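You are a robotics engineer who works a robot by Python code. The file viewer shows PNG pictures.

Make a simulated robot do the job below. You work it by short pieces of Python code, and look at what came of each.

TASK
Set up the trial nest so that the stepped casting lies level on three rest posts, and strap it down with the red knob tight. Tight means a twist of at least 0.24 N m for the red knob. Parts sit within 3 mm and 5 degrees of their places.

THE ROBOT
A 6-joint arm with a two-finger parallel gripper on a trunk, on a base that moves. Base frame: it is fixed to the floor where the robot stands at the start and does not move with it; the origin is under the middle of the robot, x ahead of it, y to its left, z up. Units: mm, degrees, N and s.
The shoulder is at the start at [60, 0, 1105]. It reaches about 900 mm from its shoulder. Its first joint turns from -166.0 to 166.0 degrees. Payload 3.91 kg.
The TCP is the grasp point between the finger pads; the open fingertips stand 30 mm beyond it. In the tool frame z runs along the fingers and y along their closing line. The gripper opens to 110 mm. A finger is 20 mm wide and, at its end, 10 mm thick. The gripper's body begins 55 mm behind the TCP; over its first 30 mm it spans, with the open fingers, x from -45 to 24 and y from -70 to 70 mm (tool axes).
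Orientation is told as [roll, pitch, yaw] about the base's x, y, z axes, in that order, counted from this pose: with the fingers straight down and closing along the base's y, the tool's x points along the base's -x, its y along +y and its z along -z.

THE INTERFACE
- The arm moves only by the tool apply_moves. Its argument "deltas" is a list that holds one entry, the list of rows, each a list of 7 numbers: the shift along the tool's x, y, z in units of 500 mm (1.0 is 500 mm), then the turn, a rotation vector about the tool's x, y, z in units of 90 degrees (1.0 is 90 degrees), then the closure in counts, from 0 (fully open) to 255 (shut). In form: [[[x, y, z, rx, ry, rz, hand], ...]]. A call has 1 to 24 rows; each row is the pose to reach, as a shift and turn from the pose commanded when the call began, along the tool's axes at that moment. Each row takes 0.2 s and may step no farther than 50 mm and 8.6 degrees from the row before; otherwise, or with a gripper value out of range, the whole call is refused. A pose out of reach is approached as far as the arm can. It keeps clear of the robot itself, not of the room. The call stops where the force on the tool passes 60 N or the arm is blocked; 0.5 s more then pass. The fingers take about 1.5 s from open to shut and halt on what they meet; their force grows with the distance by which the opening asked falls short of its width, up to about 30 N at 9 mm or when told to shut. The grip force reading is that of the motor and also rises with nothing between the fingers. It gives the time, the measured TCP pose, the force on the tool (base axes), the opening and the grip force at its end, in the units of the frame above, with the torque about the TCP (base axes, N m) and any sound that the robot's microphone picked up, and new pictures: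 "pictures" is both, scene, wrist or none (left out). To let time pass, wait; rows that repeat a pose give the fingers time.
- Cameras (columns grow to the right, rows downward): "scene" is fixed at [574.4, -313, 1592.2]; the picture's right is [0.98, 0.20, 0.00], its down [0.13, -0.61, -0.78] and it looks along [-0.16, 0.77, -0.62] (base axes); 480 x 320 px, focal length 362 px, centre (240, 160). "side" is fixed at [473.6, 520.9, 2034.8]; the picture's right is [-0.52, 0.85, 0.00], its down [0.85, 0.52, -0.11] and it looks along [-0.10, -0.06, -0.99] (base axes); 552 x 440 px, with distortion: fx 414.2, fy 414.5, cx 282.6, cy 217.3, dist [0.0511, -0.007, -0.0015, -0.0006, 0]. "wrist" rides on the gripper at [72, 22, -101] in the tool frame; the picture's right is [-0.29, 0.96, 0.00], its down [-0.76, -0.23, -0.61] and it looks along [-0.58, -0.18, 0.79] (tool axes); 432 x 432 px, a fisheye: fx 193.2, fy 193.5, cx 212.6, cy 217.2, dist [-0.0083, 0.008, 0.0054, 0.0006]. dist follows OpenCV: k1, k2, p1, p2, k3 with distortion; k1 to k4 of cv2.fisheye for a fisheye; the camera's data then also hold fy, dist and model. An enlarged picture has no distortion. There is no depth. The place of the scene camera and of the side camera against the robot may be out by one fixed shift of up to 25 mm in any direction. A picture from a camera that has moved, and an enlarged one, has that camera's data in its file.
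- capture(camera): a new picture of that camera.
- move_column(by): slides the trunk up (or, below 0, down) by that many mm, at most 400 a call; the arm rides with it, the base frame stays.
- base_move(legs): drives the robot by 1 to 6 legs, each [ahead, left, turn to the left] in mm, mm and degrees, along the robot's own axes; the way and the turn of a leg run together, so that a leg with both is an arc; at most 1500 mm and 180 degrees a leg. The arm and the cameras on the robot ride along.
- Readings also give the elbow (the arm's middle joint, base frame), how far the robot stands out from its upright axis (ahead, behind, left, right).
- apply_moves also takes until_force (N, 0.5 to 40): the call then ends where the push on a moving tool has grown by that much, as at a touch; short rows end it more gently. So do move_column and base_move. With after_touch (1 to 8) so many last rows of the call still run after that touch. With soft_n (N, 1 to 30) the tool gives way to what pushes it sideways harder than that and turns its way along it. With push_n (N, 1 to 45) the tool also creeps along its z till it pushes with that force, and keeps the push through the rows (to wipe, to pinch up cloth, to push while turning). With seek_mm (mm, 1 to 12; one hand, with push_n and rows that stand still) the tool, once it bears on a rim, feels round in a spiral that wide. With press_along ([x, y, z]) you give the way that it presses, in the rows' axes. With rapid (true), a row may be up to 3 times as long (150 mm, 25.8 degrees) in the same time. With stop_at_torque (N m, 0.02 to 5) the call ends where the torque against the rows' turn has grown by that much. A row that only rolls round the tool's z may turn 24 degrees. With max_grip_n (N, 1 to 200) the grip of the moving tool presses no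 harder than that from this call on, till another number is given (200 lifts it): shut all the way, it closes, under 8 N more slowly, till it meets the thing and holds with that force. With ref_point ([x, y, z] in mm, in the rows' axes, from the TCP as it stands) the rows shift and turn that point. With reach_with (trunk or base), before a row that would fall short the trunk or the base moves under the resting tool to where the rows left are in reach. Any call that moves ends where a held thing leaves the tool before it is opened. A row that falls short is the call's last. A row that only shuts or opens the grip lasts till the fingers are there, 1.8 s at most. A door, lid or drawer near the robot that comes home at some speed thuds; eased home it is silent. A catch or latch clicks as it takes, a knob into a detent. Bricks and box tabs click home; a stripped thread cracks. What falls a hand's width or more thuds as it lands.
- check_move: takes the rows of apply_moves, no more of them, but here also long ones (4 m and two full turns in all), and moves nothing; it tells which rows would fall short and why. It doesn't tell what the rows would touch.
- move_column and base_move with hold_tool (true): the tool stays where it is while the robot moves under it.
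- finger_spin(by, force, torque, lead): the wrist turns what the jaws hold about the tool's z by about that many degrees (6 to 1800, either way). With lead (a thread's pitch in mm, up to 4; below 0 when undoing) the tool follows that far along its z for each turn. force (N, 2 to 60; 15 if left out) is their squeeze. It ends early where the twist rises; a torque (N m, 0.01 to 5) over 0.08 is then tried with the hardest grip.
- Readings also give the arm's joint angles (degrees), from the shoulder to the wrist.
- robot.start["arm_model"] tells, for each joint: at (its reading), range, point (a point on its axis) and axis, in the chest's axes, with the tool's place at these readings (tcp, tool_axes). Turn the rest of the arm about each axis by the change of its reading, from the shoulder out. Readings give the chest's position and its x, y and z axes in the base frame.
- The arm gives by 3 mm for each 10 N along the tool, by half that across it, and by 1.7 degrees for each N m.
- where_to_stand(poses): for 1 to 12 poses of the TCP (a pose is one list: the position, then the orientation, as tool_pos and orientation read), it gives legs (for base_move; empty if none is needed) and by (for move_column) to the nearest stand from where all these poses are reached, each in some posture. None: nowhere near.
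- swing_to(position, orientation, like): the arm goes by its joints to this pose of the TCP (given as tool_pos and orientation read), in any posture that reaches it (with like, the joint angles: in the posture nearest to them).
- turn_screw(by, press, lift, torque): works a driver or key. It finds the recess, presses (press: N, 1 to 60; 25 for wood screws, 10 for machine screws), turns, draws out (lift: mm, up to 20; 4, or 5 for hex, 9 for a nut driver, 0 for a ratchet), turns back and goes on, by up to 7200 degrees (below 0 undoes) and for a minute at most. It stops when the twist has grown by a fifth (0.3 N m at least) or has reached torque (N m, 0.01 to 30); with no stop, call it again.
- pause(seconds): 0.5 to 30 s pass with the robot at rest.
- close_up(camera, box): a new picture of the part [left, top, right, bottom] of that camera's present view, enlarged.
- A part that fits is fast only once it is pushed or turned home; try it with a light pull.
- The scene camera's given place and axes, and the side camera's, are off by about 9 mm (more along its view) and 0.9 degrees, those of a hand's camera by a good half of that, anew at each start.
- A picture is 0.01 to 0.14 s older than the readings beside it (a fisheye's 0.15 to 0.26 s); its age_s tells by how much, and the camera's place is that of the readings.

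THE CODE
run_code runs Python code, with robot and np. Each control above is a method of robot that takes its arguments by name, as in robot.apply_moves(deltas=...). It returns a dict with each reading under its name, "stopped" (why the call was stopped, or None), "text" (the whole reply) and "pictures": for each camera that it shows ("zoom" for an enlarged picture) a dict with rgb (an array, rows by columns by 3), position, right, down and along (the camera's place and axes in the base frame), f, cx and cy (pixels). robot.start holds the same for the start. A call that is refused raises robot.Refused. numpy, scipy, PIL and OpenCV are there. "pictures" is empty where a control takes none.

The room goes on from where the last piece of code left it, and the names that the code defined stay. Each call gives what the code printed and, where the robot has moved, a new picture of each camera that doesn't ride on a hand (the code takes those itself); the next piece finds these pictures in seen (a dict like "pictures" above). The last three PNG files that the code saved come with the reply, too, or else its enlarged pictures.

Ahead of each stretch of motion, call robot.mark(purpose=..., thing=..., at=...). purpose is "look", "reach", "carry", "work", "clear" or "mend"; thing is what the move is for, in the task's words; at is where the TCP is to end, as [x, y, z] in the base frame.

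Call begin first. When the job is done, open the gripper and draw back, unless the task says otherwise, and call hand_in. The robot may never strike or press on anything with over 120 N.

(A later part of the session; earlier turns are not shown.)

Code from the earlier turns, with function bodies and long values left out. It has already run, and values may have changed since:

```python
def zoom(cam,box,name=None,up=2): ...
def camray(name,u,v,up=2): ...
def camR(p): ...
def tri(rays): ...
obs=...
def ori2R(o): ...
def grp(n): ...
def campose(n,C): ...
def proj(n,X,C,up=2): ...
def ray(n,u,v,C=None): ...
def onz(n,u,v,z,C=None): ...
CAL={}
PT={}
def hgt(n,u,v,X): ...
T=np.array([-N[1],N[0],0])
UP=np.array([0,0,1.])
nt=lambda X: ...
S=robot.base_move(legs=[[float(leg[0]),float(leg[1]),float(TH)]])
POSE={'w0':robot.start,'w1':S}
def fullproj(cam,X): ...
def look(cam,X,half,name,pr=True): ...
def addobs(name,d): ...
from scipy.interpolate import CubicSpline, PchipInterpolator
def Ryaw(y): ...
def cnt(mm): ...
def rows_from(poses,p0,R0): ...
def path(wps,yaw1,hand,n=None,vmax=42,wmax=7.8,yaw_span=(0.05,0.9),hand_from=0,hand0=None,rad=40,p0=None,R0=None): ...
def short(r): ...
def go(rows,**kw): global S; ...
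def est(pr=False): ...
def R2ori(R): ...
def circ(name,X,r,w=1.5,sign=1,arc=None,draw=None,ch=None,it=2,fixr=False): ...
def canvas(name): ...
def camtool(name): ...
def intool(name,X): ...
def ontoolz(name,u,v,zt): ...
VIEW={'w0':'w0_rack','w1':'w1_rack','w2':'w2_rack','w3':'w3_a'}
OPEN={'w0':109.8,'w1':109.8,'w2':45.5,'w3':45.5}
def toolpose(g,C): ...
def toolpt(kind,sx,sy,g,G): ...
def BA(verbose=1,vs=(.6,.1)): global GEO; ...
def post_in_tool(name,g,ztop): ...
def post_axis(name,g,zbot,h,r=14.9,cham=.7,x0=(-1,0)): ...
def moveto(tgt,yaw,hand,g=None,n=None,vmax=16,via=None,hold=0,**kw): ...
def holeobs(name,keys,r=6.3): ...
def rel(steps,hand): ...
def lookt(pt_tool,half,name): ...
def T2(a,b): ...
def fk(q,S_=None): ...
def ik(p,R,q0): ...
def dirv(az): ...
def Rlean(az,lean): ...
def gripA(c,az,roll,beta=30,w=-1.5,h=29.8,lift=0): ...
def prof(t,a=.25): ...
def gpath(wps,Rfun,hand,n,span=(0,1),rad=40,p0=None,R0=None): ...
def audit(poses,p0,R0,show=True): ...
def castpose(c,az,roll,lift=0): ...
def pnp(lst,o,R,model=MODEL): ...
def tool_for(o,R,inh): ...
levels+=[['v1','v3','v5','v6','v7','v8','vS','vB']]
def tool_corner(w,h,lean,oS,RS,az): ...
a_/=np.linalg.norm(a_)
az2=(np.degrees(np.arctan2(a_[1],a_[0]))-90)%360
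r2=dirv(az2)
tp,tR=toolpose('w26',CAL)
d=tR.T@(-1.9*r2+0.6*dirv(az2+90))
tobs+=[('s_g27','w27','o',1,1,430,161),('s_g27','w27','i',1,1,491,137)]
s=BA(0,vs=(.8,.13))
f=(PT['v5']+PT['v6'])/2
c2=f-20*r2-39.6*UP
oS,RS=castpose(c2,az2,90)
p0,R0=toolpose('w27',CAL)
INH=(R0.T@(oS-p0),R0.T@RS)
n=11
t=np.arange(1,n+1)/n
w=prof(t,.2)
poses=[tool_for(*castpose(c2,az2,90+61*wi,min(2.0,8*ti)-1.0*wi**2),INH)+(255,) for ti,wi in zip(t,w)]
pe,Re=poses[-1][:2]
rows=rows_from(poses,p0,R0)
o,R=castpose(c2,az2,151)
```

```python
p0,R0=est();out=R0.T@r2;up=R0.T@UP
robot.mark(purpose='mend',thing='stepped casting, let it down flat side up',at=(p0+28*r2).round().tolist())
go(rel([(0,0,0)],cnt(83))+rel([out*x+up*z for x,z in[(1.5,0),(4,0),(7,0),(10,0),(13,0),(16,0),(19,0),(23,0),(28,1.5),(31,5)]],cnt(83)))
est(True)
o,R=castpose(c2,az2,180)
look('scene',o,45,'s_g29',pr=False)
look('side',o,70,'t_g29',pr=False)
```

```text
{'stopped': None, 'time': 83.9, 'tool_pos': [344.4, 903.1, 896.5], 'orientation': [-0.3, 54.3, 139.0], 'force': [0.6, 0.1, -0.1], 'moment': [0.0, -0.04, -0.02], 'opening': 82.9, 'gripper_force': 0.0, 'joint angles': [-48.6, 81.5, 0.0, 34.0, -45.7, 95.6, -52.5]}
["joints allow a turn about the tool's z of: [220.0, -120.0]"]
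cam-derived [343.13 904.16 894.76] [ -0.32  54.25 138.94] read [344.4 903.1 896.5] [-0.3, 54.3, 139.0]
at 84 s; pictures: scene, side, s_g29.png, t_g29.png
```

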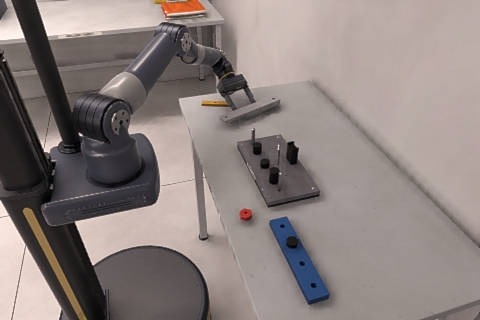

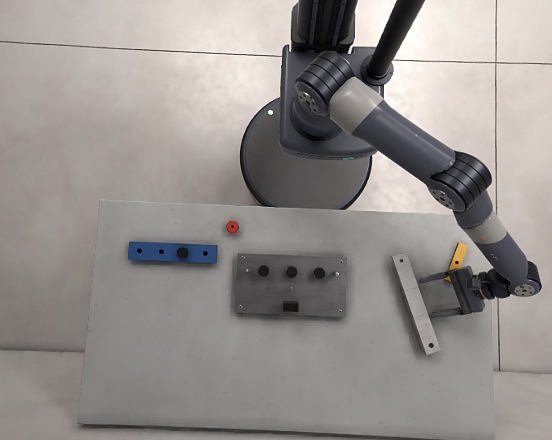

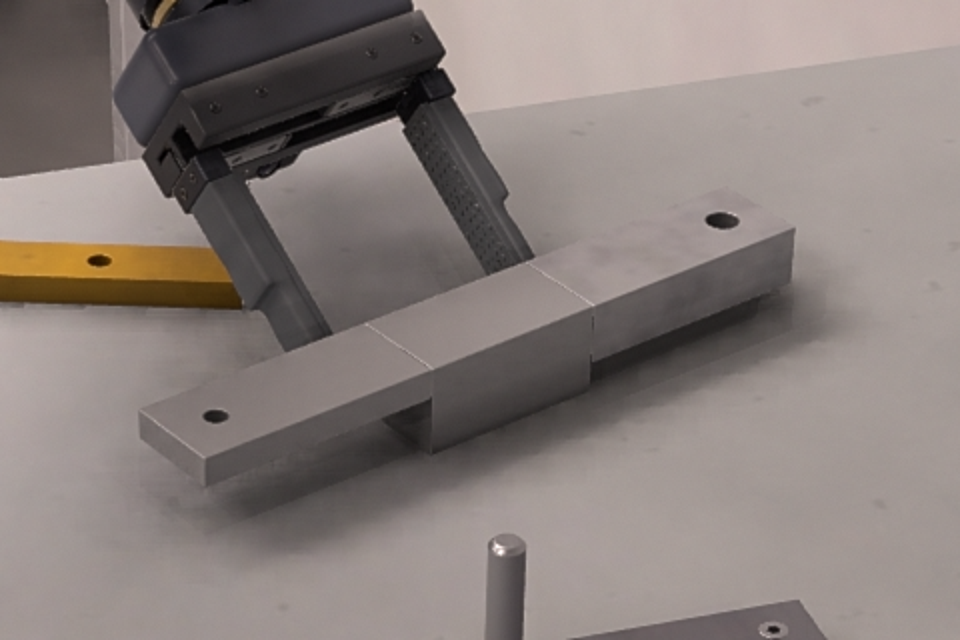

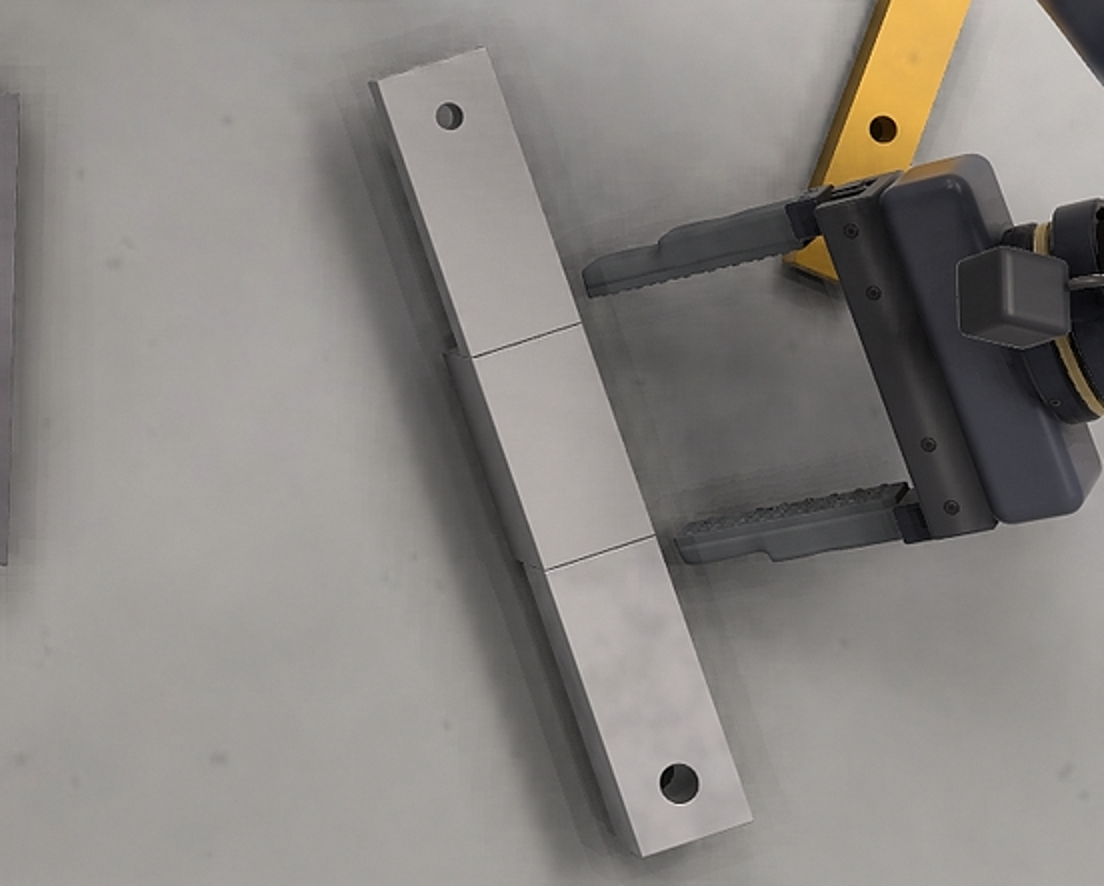

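```python
for k,o_ in {'xS':[('t_g29',449,116),('s_g29',216,416)],'xB':[('t_g29',679,783),('s_g29',722,220)],
 'x5':[('t_g29',472,357),('s_g29',432,371)],'x6':[('t_g29',580,323),('s_g29',365,323)],'x7':[('t_g29',546,571),('s_g29',595,305)],'x8':[('t_g29',654,536),('s_g29',528,262)]}.items():
    obs[k]=o_;PT[k]=tri([ray(*x) for x in o_])[0];print(k,PT[k])
levels+=[['xS','xB','x5','x6','x7','x8']]
ax=PT['xS']-PT['xB'];ax[2]=0;print(np.linalg.norm(ax));ax/=np.linalg.norm(ax);yawC=np.degrees(np.arctan2(-ax[1],-ax[0]))
gC=(PT['xS']+PT['xB'])/2-19.5*ax;gC[2]=np.mean([PT[k][2] for k in levels[-1]]);print(gC,yawC)
p0,R0=est();e0=R2ori(R0)
tgt=gC+[0,0,52]
rows,poses=gpath([p0+[0,0,62]-6*r2,tgt+[0,0,12],tgt],lambda w:ori2R([0,e0[1]*(1-w),e0[2]+(yawC-e0[2])*w]),cnt(62),16,span=(0.03,1),p0=p0,R0=R0,rad=40)
audit(poses,p0,R0,False)
for p,R,_ in poses:
    print([round(min((p+R@np.array([sx*10,sy*y,30]))[2] for sx in(1,-1) for sy in(1,-1) for y in(31,52))-gC[2]), round((p+30*R[:,2]-gC)@r2)],end=' ')
print(robot.check_move(deltas=[rows])['text'])
```

```text
xS [311.01 778.2  896.3 ]
xB [463.13 952.93 896.48]
x5 [377.47 825.29 895.2 ]
x6 [348.43 850.39 896.52]
x7 [426.32 881.25 896.18]
x8 [397.4  906.4  896.37]
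231.6684517789997
[399.87 880.27 896.18] 48.9558109647055
max step 9.418689539846833 7.981130190945514
[-25, 33] [-22, 34] [-17, 35] [-10, 36] [-2, 37] [7, 38] [15, 37] [22, 35] [28, 30] [31, 24] [31, 17] [31, 10] [29, 4] [26, 0] [23, 0] [22, 0] every row is in reach
at 84 s; pictures: scene, side
```

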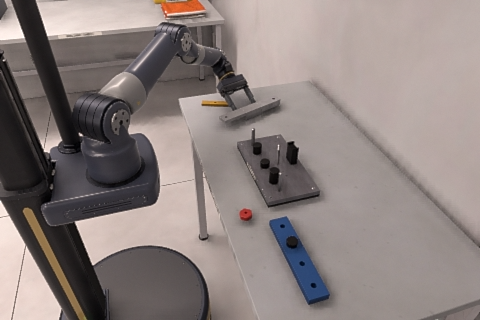

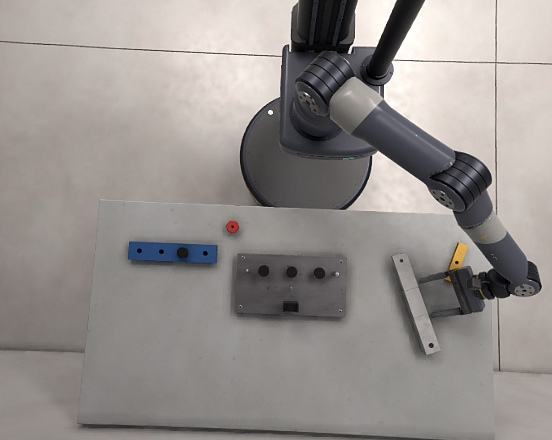

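```python
FP=np.array([[sx*11,sy*y,z] for sx in(1,-1) for sy in(1,-1) for y in(31,42,56) for z in(30,15,0)])
def clearance(p,R):
    X=p+FP@R.T-gC;dw=np.abs(X@dirv(yawC+90))-20;dz=X[:,2]
    return np.min(np.hypot(np.maximum(dw,0),np.maximum(dz,0)))
n=16;t=np.arange(1,n+1)/n
zz=PchipInterpolator([0,.07,.2,.35,.6,.8,1],[p0[2],p0[2]+6,p0[2]+36,p0[2]+58,tgt[2]+12,tgt[2]+7,tgt[2]])(t)
wy=prof((t-.17)/.83,.12);wl=prof(t/.9,.2);wp=prof((t-.2)/.8,.3)
poses=[(np.r_[p0[:2]+(tgt[:2]-p0[:2])*a+4*r2[:2]*np.sin(np.pi*min(ti/.4,1))*0,z],ori2R([e0[0]*(1-b),e0[1]*(1-b),e0[2]+(yawC-e0[2])*c]),cnt(62) if ti>.2 else cnt(83)) for ti,z,a,b,c in zip(t,zz,wp,wl,wy)]
audit(poses,p0,R0,False);print([round(clearance(p,R)) for p,R,_ in poses])
rows=rows_from(poses,p0,R0)
try:print(robot.check_move(deltas=[rows])['text'])
except Exception as e:print(e)
```

```text
max step 16.17660507907101 9.040316812771149
[7, 10, 22, 26, 28, 28, 30, 31, 32, 32, 31, 30, 28, 27, 26, 25]
every row is in reach
at 84 s; pictures: scene, side
```

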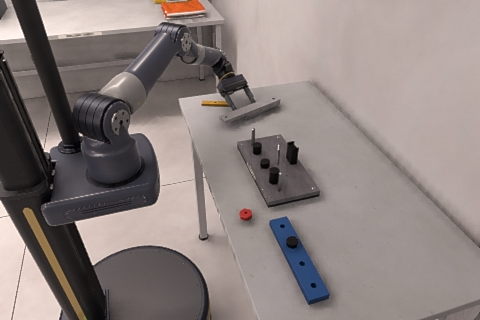

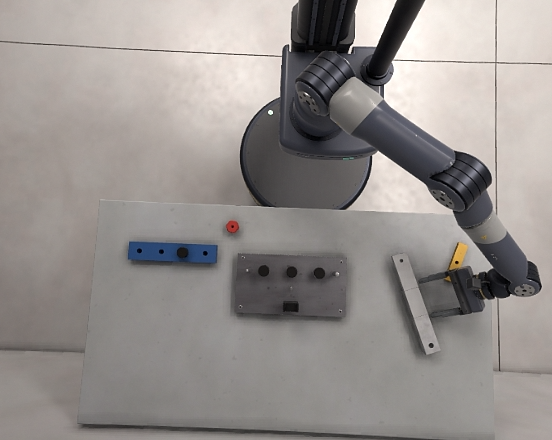

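```python
n=18;t=np.arange(1,n+1)/n
zz=PchipInterpolator([0,.07,.2,.35,.6,.8,1],[p0[2],p0[2]+6,p0[2]+36,p0[2]+58,tgt[2]+12,tgt[2]+7,tgt[2]])(t)
wy=prof((t-.17)/.83,.12);wl=prof(t/.9,.2);wp=prof((t-.2)/.8,.3)
poses=[(np.r_[p0[:2]+(tgt[:2]-p0[:2])*a,z],ori2R([e0[0]*(1-b),e0[1]*(1-b),e0[2]+(yawC-e0[2])*c]),cnt(64) if ti>.2 else cnt(83)) for ti,z,a,b,c in zip(t,zz,wp,wl,wy)]
audit(poses,p0,R0,False);rows=rows_from(poses,p0,R0)
robot.mark(purpose='reach',thing='stepped casting',at=tgt.round().tolist())
go(rows);est(True);print(tgt);POSE['w30']=S;VIEW['w30']='w30_b';OPEN['w30']=S['opening']
look('wrist',gC+15*ax,75,'w30_b')
look('wrist',PT['xS']-15*ax,45,'w30_a')
```

```text
max step 14.733227785953886 8.037000294721462
{'stopped': None, 'time': 88.0, 'tool_pos': [400.2, 880.5, 949.7], 'orientation': [0.2, 0.2, 49.1], 'force': [0.0, -0.1, 0.6], 'moment': [0.04, 0.01, -0.01], 'opening': 63.8, 'gripper_force': 0.1, 'joint angles': [-28.2, 59.1, 0.0, 54.6, 0.3, 66.5, 8.5]}
["joints allow a turn about the tool's z of: [160.0, -180.0]"]
cam-derived [399.6  881.49 949.44] [ 0.2   0.31 49.05] read [400.2 880.5 949.7] [0.2, 0.2, 49.1]
[399.87 880.27 948.18]
w30_b {'c5': [181, 639], 'c6': [238, 795], 'c7': [565, 593], 'c8': [576, 759], 'u6': [637, 845], 'v1': [383, 691], 'v3': [216, 291], 'v5': [220, 734], 'v6': [7, 362], 'v7': [327, 709], 'v8': [70, 336], 'x5': [233, 280], 'x6': [478, 194], 'x7': [391, 683], 'x8': [580, 635]}
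w30_a {'scrC': [8, 246], 'scrD': [389, 780], 'c1': [528, 838], 'c5': [744, 812], 'pl4': [444, 812], 'v1': [837, 836], 'v3': [760, 651], 'v5': [762, 856], 'v6': [664, 684], 'v7': [811, 844], 'v8': [693, 672], 'vS': [368, 166], 'xS': [687, 196], 'x5': [768, 646], 'x7': [841, 832]}
at 88 s; pictures: scene, side, w30_b.png, w30_a.png
```

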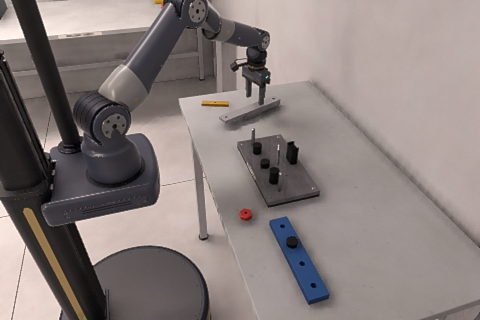

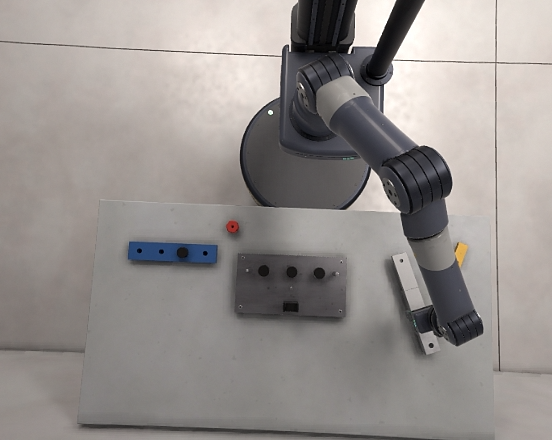

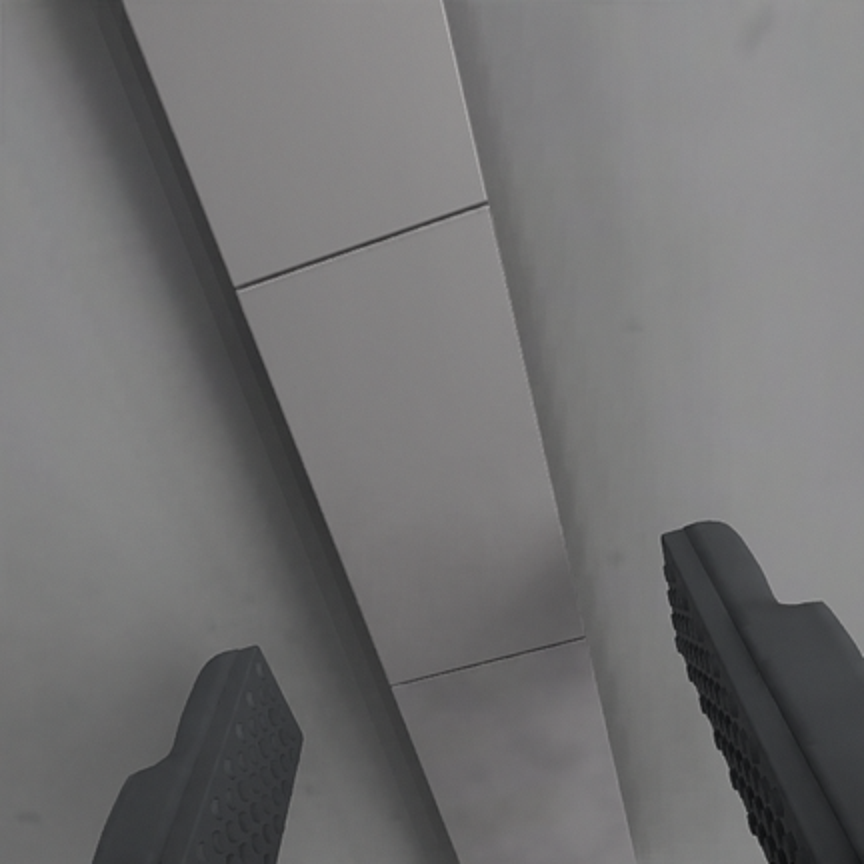

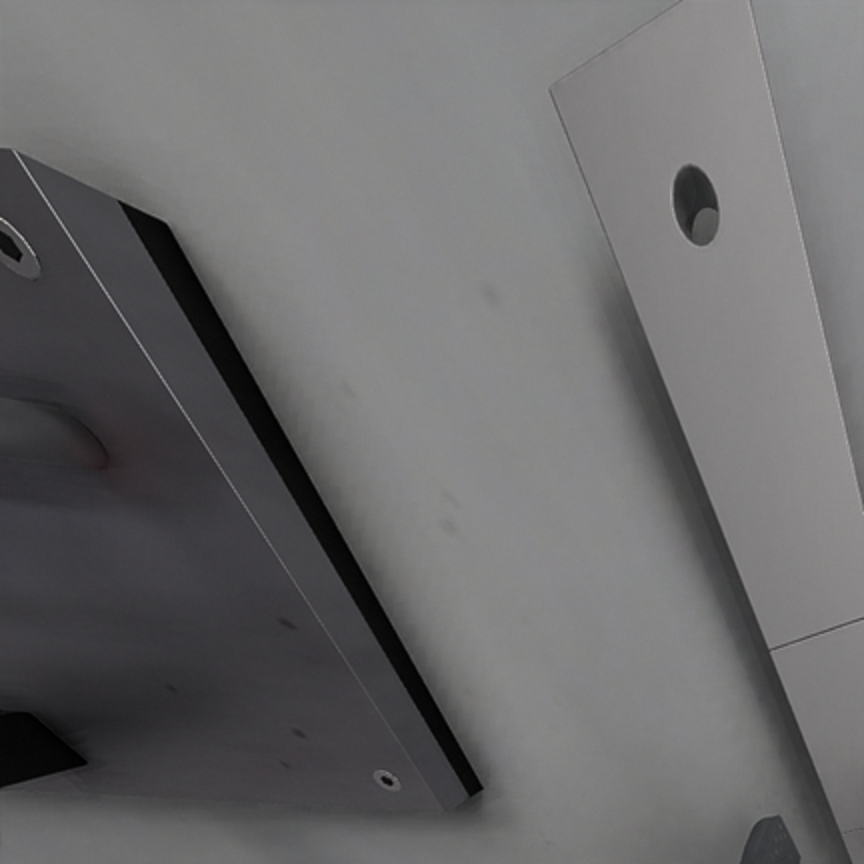

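```python
addobs('w30_b',{'x5':(236,289),'x6':(488,203),'x7':(392,685),'x8':(586,637)})
addobs('w30_a',{'scrD':(387,780),'x5':(770,650)})
X,r_,e=circ('w30_a',PT['xS'],4.4,w=2,sign=0,it=3);print(X-PT['xS'],r_,e);addobs('w30_a',{'xS':tuple(proj('w30_a',X,CAL))})
s=BA(0,vs=(.8,.13));print(CAL['w30'],s.cost)
ax=PT['xS']-PT['xB'];ax[2]=0;print(np.linalg.norm(ax));ax/=np.linalg.norm(ax);yawC=np.degrees(np.arctan2(-ax[1],-ax[0]))
gC=(PT['xS']+PT['xB'])/2-19.5*ax
p0,R0=toolpose('w30',CAL);d=(gC+6*UP-p0)@R0;print(d,R2ori(R0),yawC)
robot.mark(purpose='reach',thing='stepped casting',at=(gC+6*UP).round().tolist())
go(rel([d*f for f in(.1,.22,.34,.46,.58,.7,.82,.93,1)],cnt(64)),until_force=5)
est(True)
look('wrist',gC+15*ax,85,'w31_b',pr=False)
look('scene',gC,40,'s_g31',pr=False)
```

```text
[0.21 2.   0.  ] 4.616138565361246 0.035169782119993886
[ 0.   -1.03  0.09 -0.    0.07  0.1 ] 141.5272241743714
231.63484469044886
[-0.75 -0.53 47.51] [ 0.25  0.36 49.15] 48.92488263934778
{'stopped': None, 'time': 90.5, 'tool_pos': [400.3, 881.2, 900.4], 'orientation': [0.2, 0.2, 49.1], 'force': [-0.2, -0.8, -0.6], 'moment': [0.01, 0.03, -0.02], 'opening': 63.8, 'gripper_force': 0.0, 'joint angles': [-28.1, 63.7, 0.0, 54.7, 0.3, 61.8, 8.3]}
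["joints allow a turn about the tool's z of: [160.0, -180.0]"]
cam-derived [399.6  881.85 901.06] [ 0.2   0.29 49.07] read [400.3 881.2 900.4] [0.2, 0.2, 49.1]
at 90 s; pictures: scene, side, w31_b.png, s_g31.png
```

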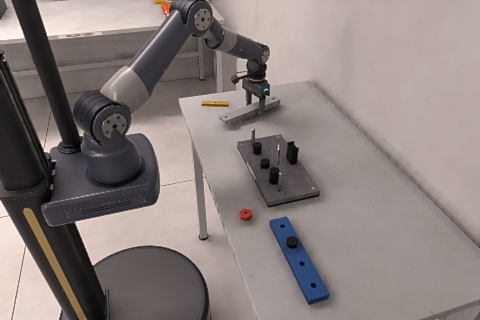

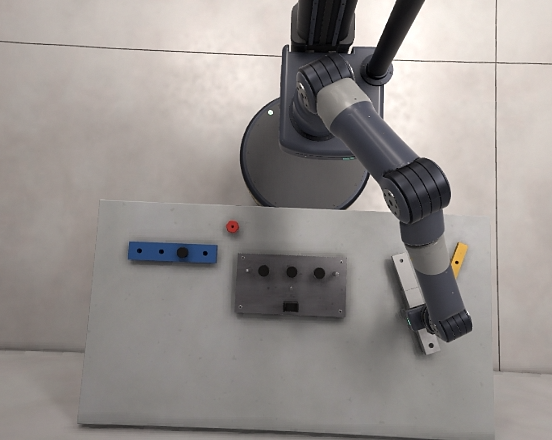

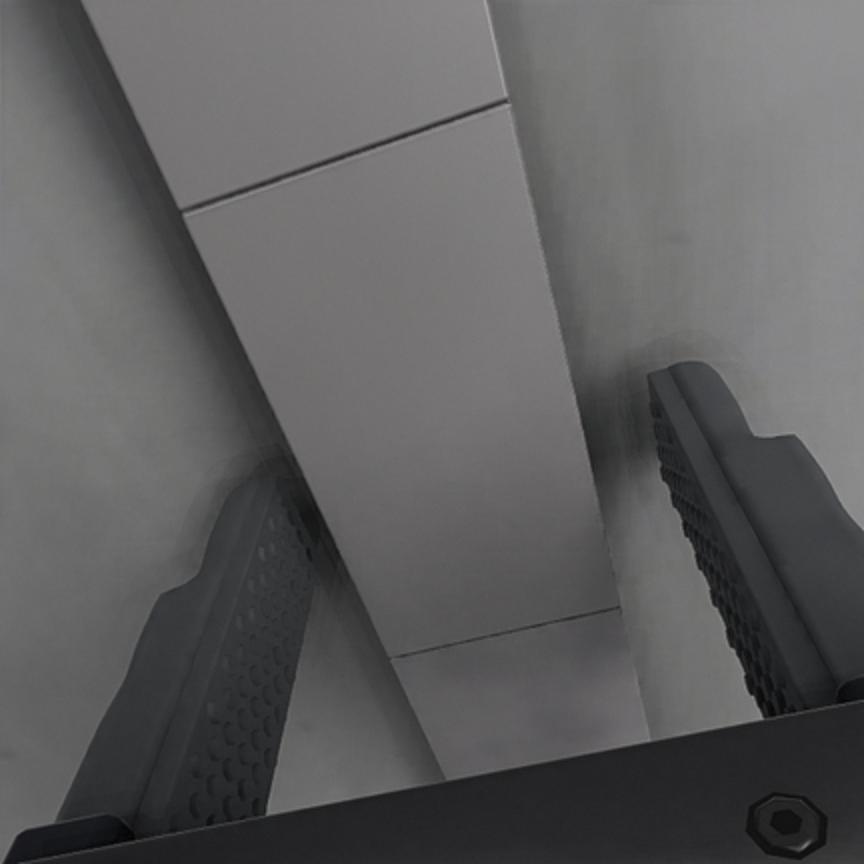

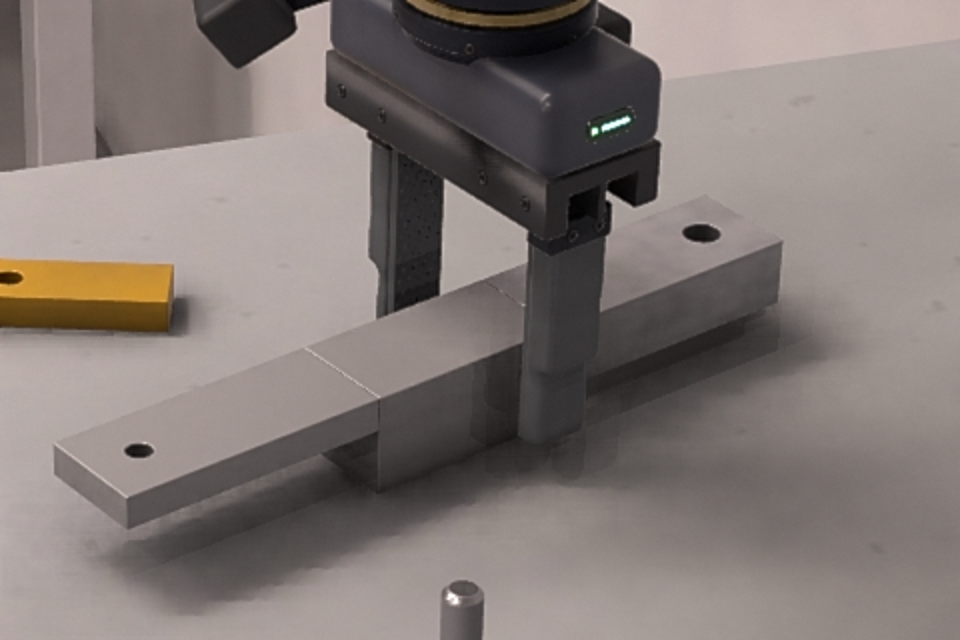

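```python
go(rel([(0,0,0)],255),max_grip_n=7)
if 36<S['opening']<43:
    go(rel([(0,0,0)]*2,255),max_grip_n=200)
est(True);POSE['w32']=S
look('wrist',gC+15*ax,85,'w32_b',pr=False)
look('scene',gC,40,'s_g32',pr=False)
```

```text
{'stopped': None, 'time': 92.7, 'tool_pos': [399.9, 880.8, 900.4], 'orientation': [0.2, 0.0, 49.1], 'force': [-0.2, 1.5, 0.5], 'moment': [0.01, -0.02, -0.03], 'opening': 39.9, 'gripper_force': 8.1, 'joint angles': [-28.2, 63.4, 0.0, 55.3, 0.2, 61.1, 8.4]}
['mean force: [0.08, 0.38, 0.03]', "joints allow a turn about the tool's z of: [160.0, -180.0]"]
{'stopped': None, 'time': 93.3, 'tool_pos': [399.9, 880.8, 900.4], 'orientation': [0.2, 0.0, 49.1], 'force': [-2.4, -0.9, -0.3], 'moment': [0.11, -0.05, 0.04], 'opening': 39.7, 'gripper_force': 29.6, 'joint angles': [-28.2, 63.5, 0.0, 55.2, 0.2, 61.2, 8.4]}
['mean force: [-1.13, 0.1, 0.07]', "joints allow a turn about the tool's z of: [160.0, -180.0]"]
cam-derived [400.12 881.47 900.35] [ 0.14 -0.01 49.08] read [399.9 880.8 900.4] [0.2, 0.0, 49.1]
at 93 s; pictures: scene, side, w32_b.png, s_g32.png
```

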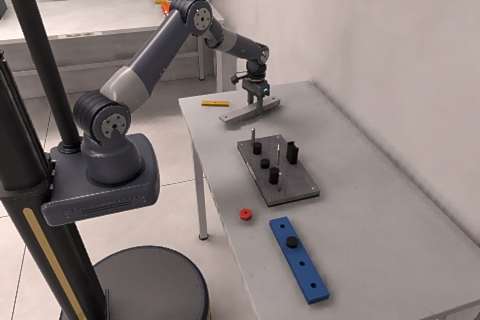

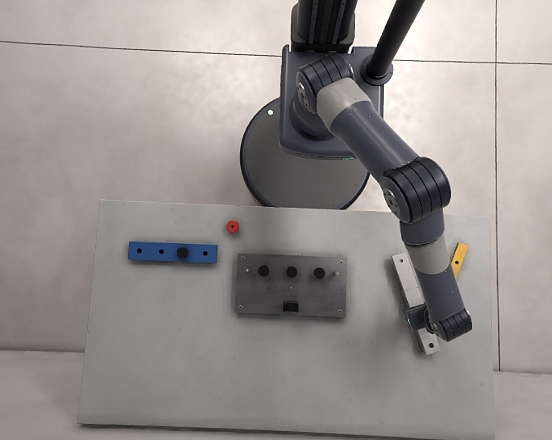

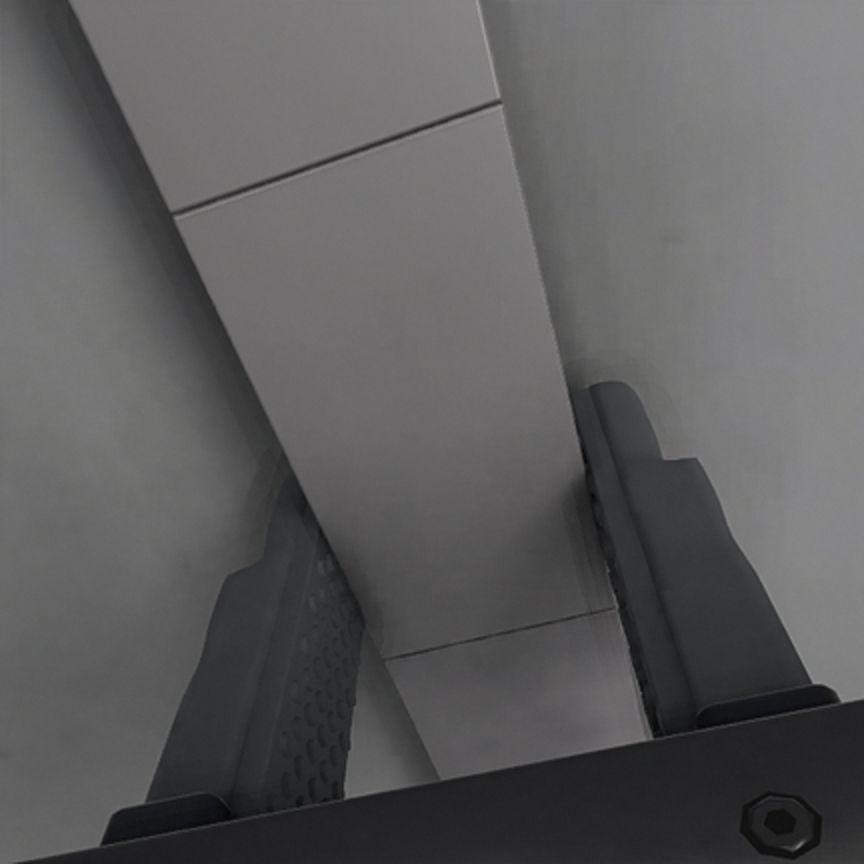

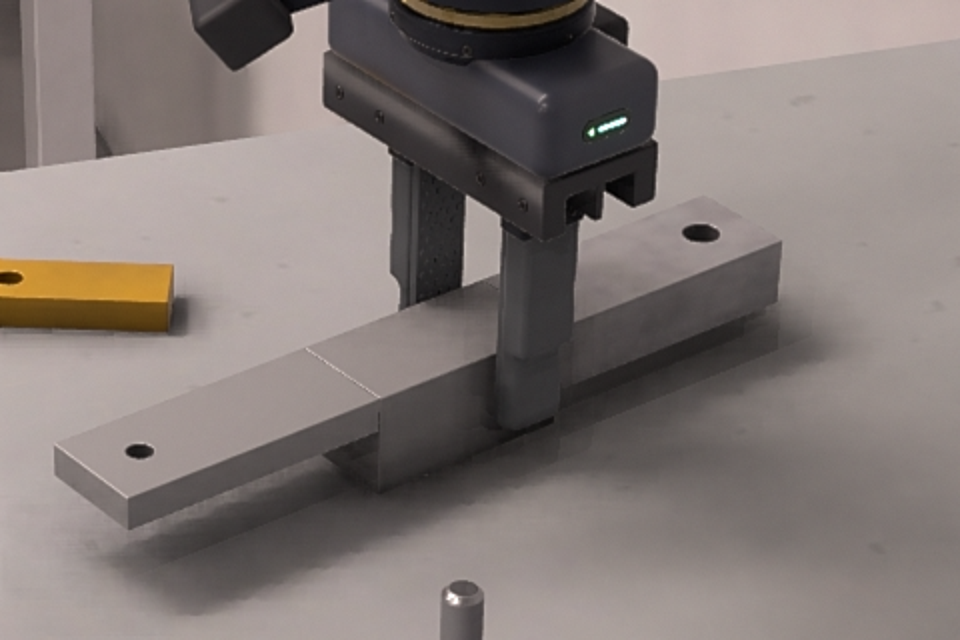

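```python
VIEW['w32']='w32_b';OPEN['w32']=39.7
addobs('w32_b',{'x5':(173,215),'x6':(501,102),'x7':(386,660),'x8':(616,608)})
tobs+=[('s_g32','w32','o',1,1,340,92),('s_g32','w32','i',1,1,379,118),('s_g32','w32','i',1,-1,481,179),('s_g32','w32','o',1,-1,523,205)]
s=BA(0,vs=(.8,.13));print(CAL['w32'],s.cost)
p0,R0=toolpose('w32',CAL)
hS_t=(PT['xS']-p0)@R0;hB_t=(PT['xB']-p0)@R0;print('holes in tool',hS_t,hB_t)
pax=PT['pinB']-PT['pinS'];pax[2]=0;pax/=np.linalg.norm(pax);yawP=np.degrees(np.arctan2(pax[1],pax[0]));print(yawP)
mid_t=(hS_t+hB_t)/2;Rf=Ryaw(yawP)
tgt=(PT['pinB']+PT['pinS'])/2;tgt[2]=983;tgt=tgt-Rf@mid_t+1.2*T;print(tgt)
rows,poses=path([np.r_[p0[:2],1030],np.r_[tgt[:2],1035],tgt],yawP,255,rad=45,p0=p0,R0=R0,vmax=28,yaw_span=(.15,.85))
for p,R,_ in poses:print(nt(p).round(),R2ori(R)[2].round(),end='; ')
print(len(rows))
robot.mark(purpose='carry',thing='stepped casting to the nest, over the two pins',at=tgt.round().tolist())
go(rows);est(True);POSE['w33']=S;VIEW['w33']='w33_a';OPEN['w33']=39.7
p_,R_=est()
look('wrist',p_+R_@[30,0,6],105,'w33_a')
look('scene',PT['pinS']+[0,0,10],30,'s_g33',pr=False)
look('side',(PT['pinS']+PT['pinB'])/2,60,'t_g33',pr=False)
```

```text
[ 0.27 -0.42  0.27 -0.01 -0.   -0.09] 144.28580154632016
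holes in tool [135.88   0.45   4.73] [-95.8    0.2    4.69]
119.11086255756285
[481.57 560.67 987.71]
[776. 578. 903.] 49.0; [776. 578. 910.] 49.0; [776. 578. 922.] 49.0; [776. 578. 939.] 49.0; [776. 578. 960.] 52.0; [776. 578. 987.] 56.0; [ 774.  571. 1013.] 61.0; [ 769.  550. 1028.] 66.0; [ 762.  524. 1031.] 71.0; [ 755.  497. 1031.] 76.0; [ 748.  471. 1032.] 81.0; [ 741.  444. 1032.] 87.0; [ 734.  417. 1033.] 92.0; [ 727.  391. 1033.] 97.0; [ 720.  364. 1033.] 102.0; [ 713.  338. 1034.] 107.0; [ 706.  311. 1034.] 112.0; [ 700.  286. 1033.] 117.0; [ 695.  267. 1024.] 119.0; [ 693.  260. 1009.] 119.0; [692. 258. 997.] 119.0; [692. 258. 990.] 119.0; [692. 258. 988.] 119.0; 23
{'stopped': None, 'time': 98.4, 'tool_pos': [481.3, 560.2, 990.2], 'orientation': [0.2, -0.2, 119.5], 'force': [0.1, -0.2, -6.4], 'moment': [0.04, 0.0, 0.0], 'opening': 39.7, 'gripper_force': 29.7, 'joint angles': [5.2, 35.4, 0.0, 91.4, 0.2, 53.3, -95.3]}
["joints allow a turn about the tool's z of: [260.0, -70.0]"]
cam-derived [480.97 560.59 988.02] [  0.15  -0.22 119.48] read [481.3 560.2 990.2] [0.2, -0.2, 119.5]
w33_a {'scrC': [615, 690], 'scrD': [367, 744], 'h1': [393, 156], 'h2': [473, 431], 'h3': [522, 603], 'pinB': [559, 785], 'stud': [312, 563], 'cB': [364, 855], 'c1': [373, 830], 'c2': [319, 848], 'pl4': [353, 766], 'vS': [660, 830]}
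at 98 s; pictures: scene, side, w33_a.png, s_g33.png, t_g33.png
```

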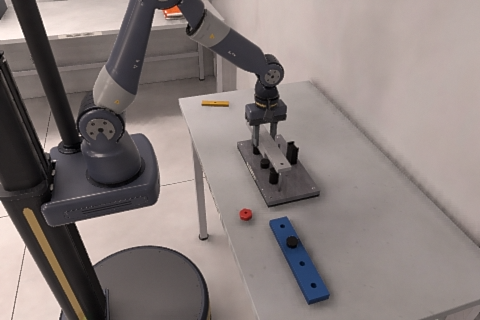

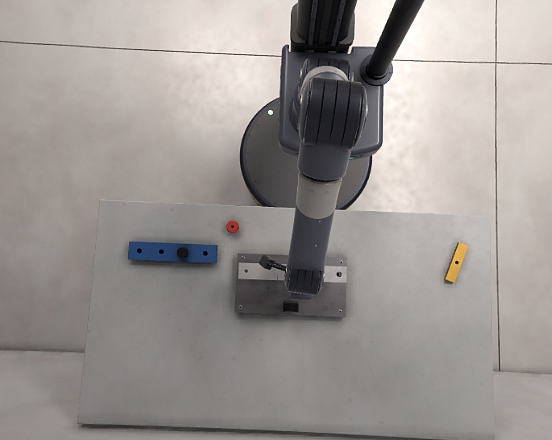

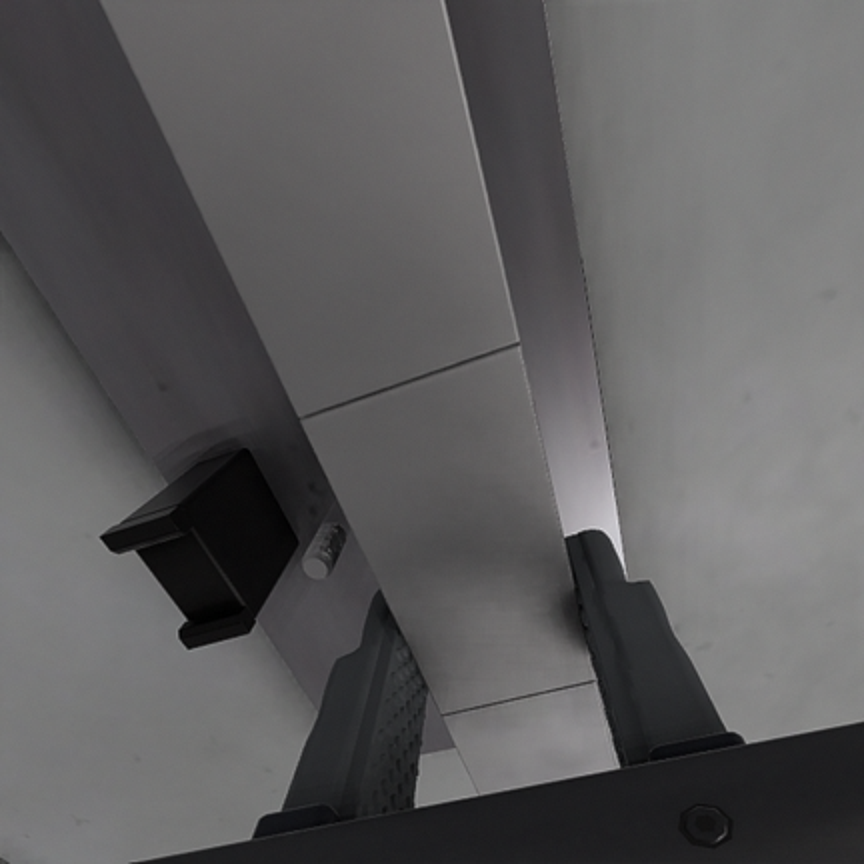

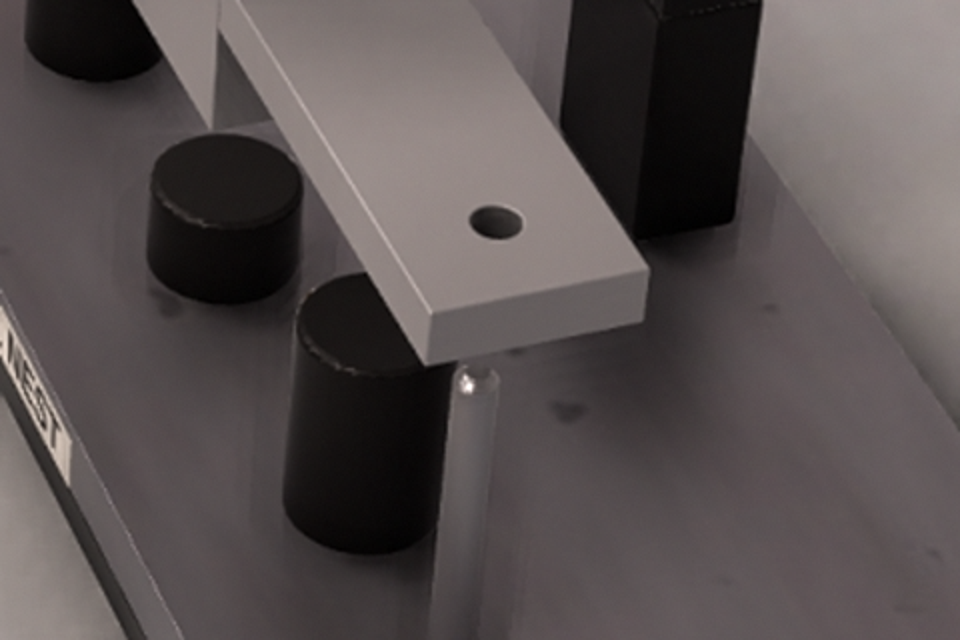

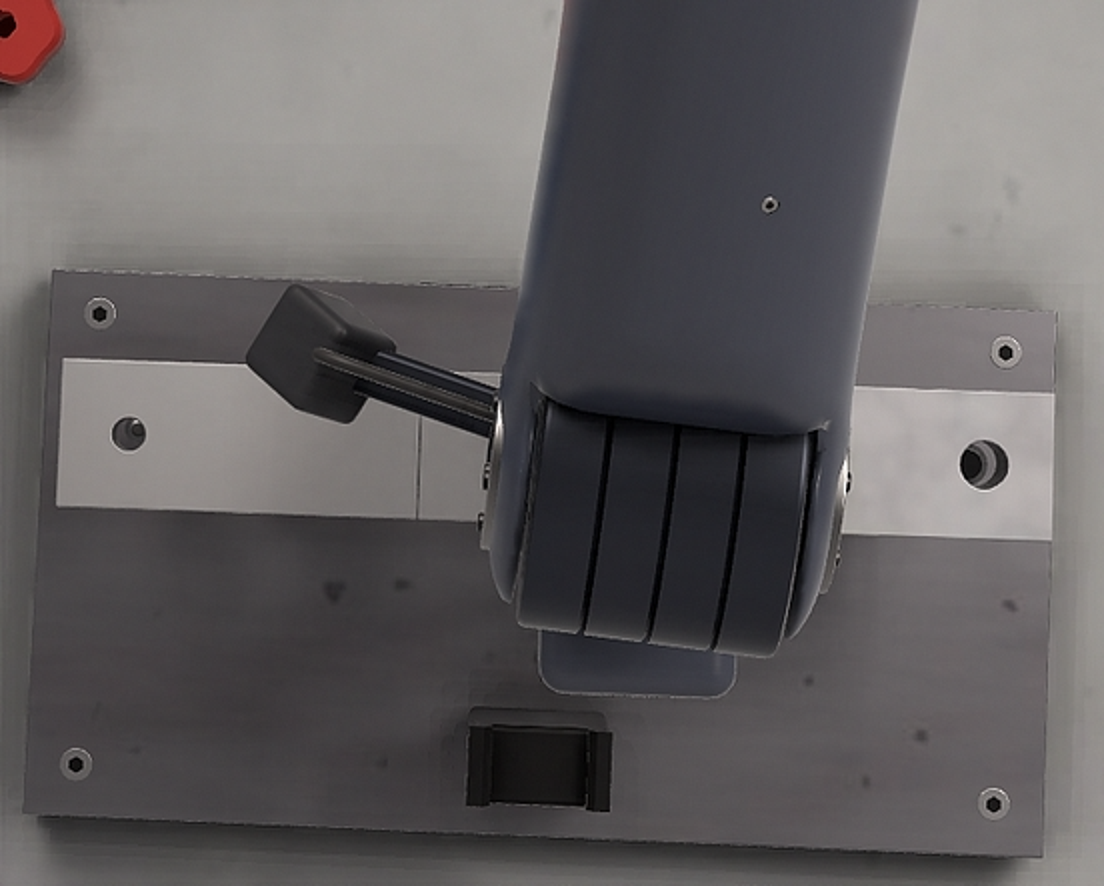

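```python
def cast_holes(tag,ztop):
    look('side',np.r_[PT['pinS'][:2],ztop],32,'t_S'+tag,pr=False);look('side',np.r_[PT['pinB'][:2],ztop],32,'t_B'+tag,pr=False)
    look('scene',np.r_[PT['pinS'][:2],ztop],30,'s_S'+tag,pr=False)
    Xs,rs,e=circ('t_S'+tag,np.r_[PT['pinS'][:2],ztop],4.5,w=2.5,sign=1,it=3)
    Xs2,rs2,e2=circ('s_S'+tag,np.r_[PT['pinS'][:2],ztop],4.5,w=2.5,sign=1,it=3)
    X,er=tri([ray('t_S'+tag,*proj('t_S'+tag,Xs,CAL)),ray('s_S'+tag,*proj('s_S'+tag,Xs2,CAL))])
    Xb,rb,eb=circ('t_B'+tag,np.r_[PT['pinB'][:2],ztop],6.5,w=2.5,sign=1,it=3)
    print('small side',nt(Xs)-nt(PT['pinS']),round(rs,2),'scene',nt(Xs2)-nt(PT['pinS']),round(rs2,2),'tri',nt(X)-nt(PT['pinS']),np.round(er,2))
    print('big side',nt(Xb)-nt(PT['pinB']),round(rb,2))
    return Xs,Xb,X
Xs,Xb,X=cast_holes('33',p_[2]-4.7)
print('pins as seen by side cam',nt(onz('t_plate1',300,311,PT['pinS'][2]))-nt(PT['pinS']),nt(onz('t_plate2',830,314,PT['pinB'][2]))-nt(PT['pinB']))
print('pinS by scene',nt(onz('s_plate2',369,161,PT['pinS'][2]))-nt(PT['pinS']))
print('big pin r',circ('t_plate2',PT['pinB']-[0,0,2],5.7,w=1,sign=0)[1],'small',circ('w11_c',PT['pinS']-[0,0,2],3.9,w=1,sign=0)[1],circ('w5_b',PT['pinB']-[0,0,2],5.7,w=1,sign=0)[1])
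```

```text
small side [ 0.69  0.23 34.52] 4.57 scene [-0.03 -1.8  34.52] 4.46 tri [ 0.79  0.06 32.88] [0.07 0.07]
big side [-0.65  0.43 34.21] 6.58
pins as seen by side cam [ 0.03 -0.32  0.  ] [0.   0.12 0.  ]
pinS by scene [-0.15 -0.11  0.  ]
big pin r 4.804563937644938 small 4.014039697477096 5.977185594286336
at 98 s; pictures: t_S33.png, t_B33.png, s_S33.png
```

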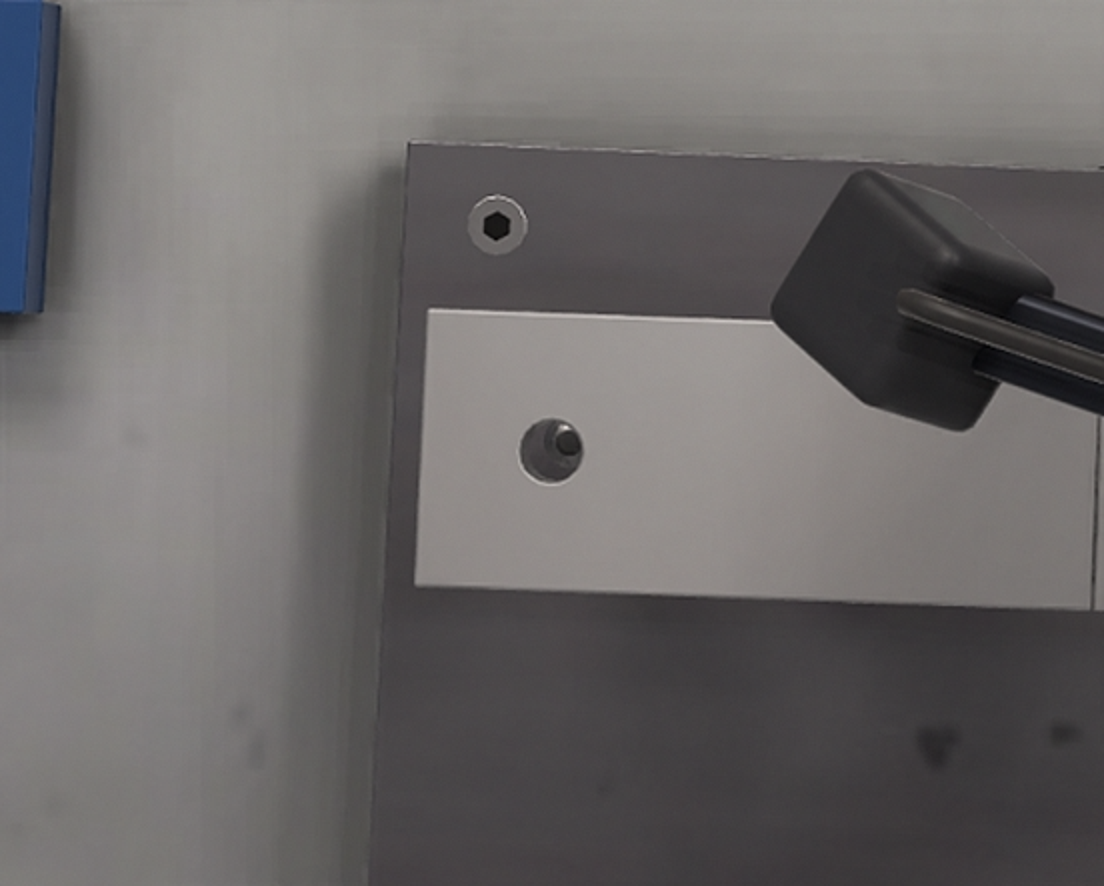

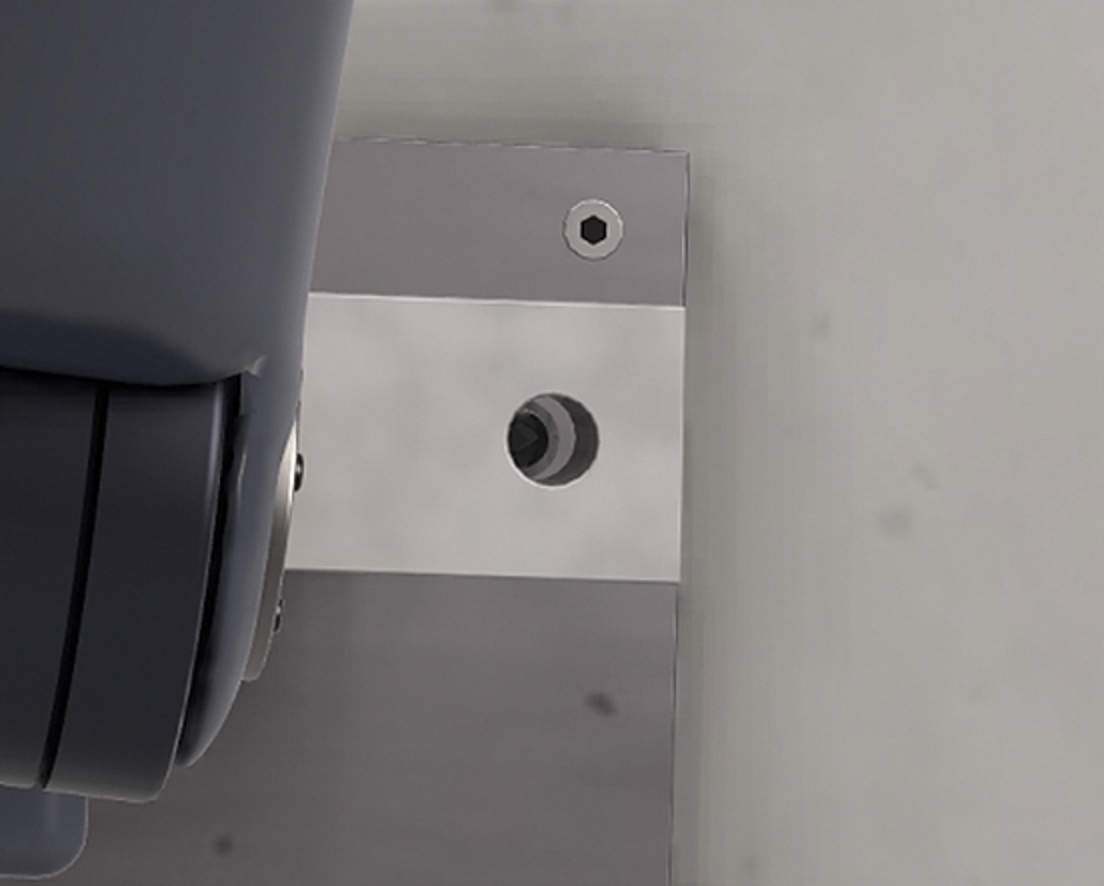

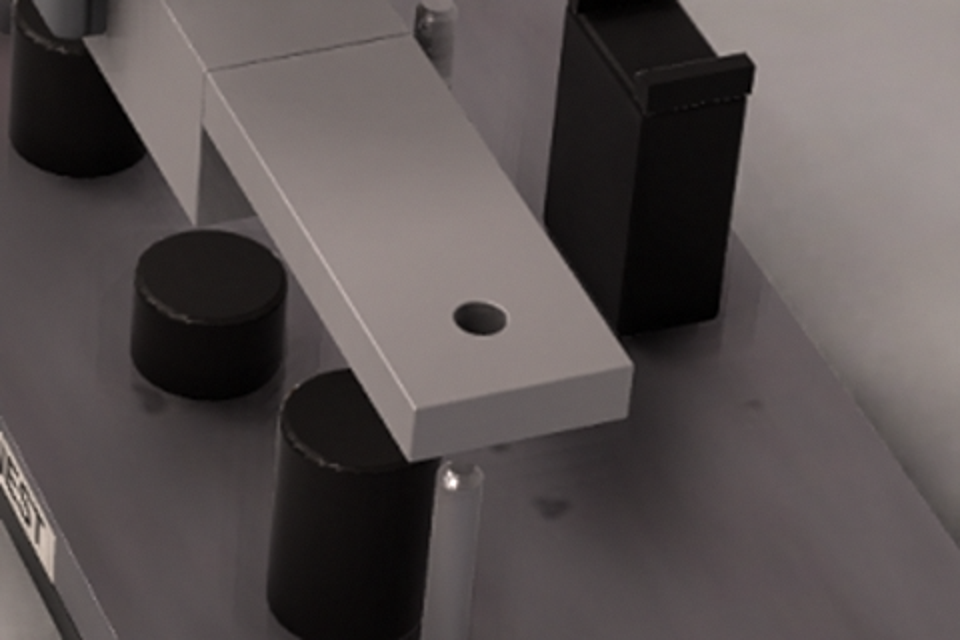

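```python
p0,R0=est();dn=R0.T@(-UP)
robot.mark(purpose='carry',thing='stepped casting down the pins onto the three posts',at=(p0-44*UP).round().tolist())
zs=[3,6.5,10,14,18,22,26,30,34,38,41.5,44.5,47,49]
go(rel([list(dn*z+np.array([.3,0,0]))+[0,0,.18] for z in zs],255),until_force=9)
est(True);POSE['w34']=S
look('scene',PT['h2']+[0,0,40],50,'s_g34',pr=False)
look('side',(PT['pinS']+PT['pinB'])/2,60,'t_g34',pr=False)
```

```text
{'stopped': "stopped in row 7: the force on the tool changed by as much as was asked; the commanded pose now lies on the row's line, as far along as the tool got", 'time': 100.3, 'tool_pos': [483.2, 559.1, 971.6], 'orientation': [0.0, -0.6, 119.2], 'force': [-0.1, -1.5, -7.2], 'moment': [-0.04, 0.04, 0.13], 'opening': 39.7, 'gripper_force': 29.6, 'joint angles': [5.4, 37.2, 0.0, 91.9, 0.8, 50.9, -95.8]}
["joints allow a turn about the tool's z of: [260.0, -70.0]", "stopped in row 7: the force on the tool changed by as much as was asked; the commanded pose now lies on the row's line, as far along as the tool got"]
cam-derived [482.76 558.6  972.88] [ -0.05  -0.6  119.32] read [483.2 559.1 971.6] [0.0, -0.6, 119.2]
at 100 s; pictures: scene, side, s_g34.png, t_g34.png
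```

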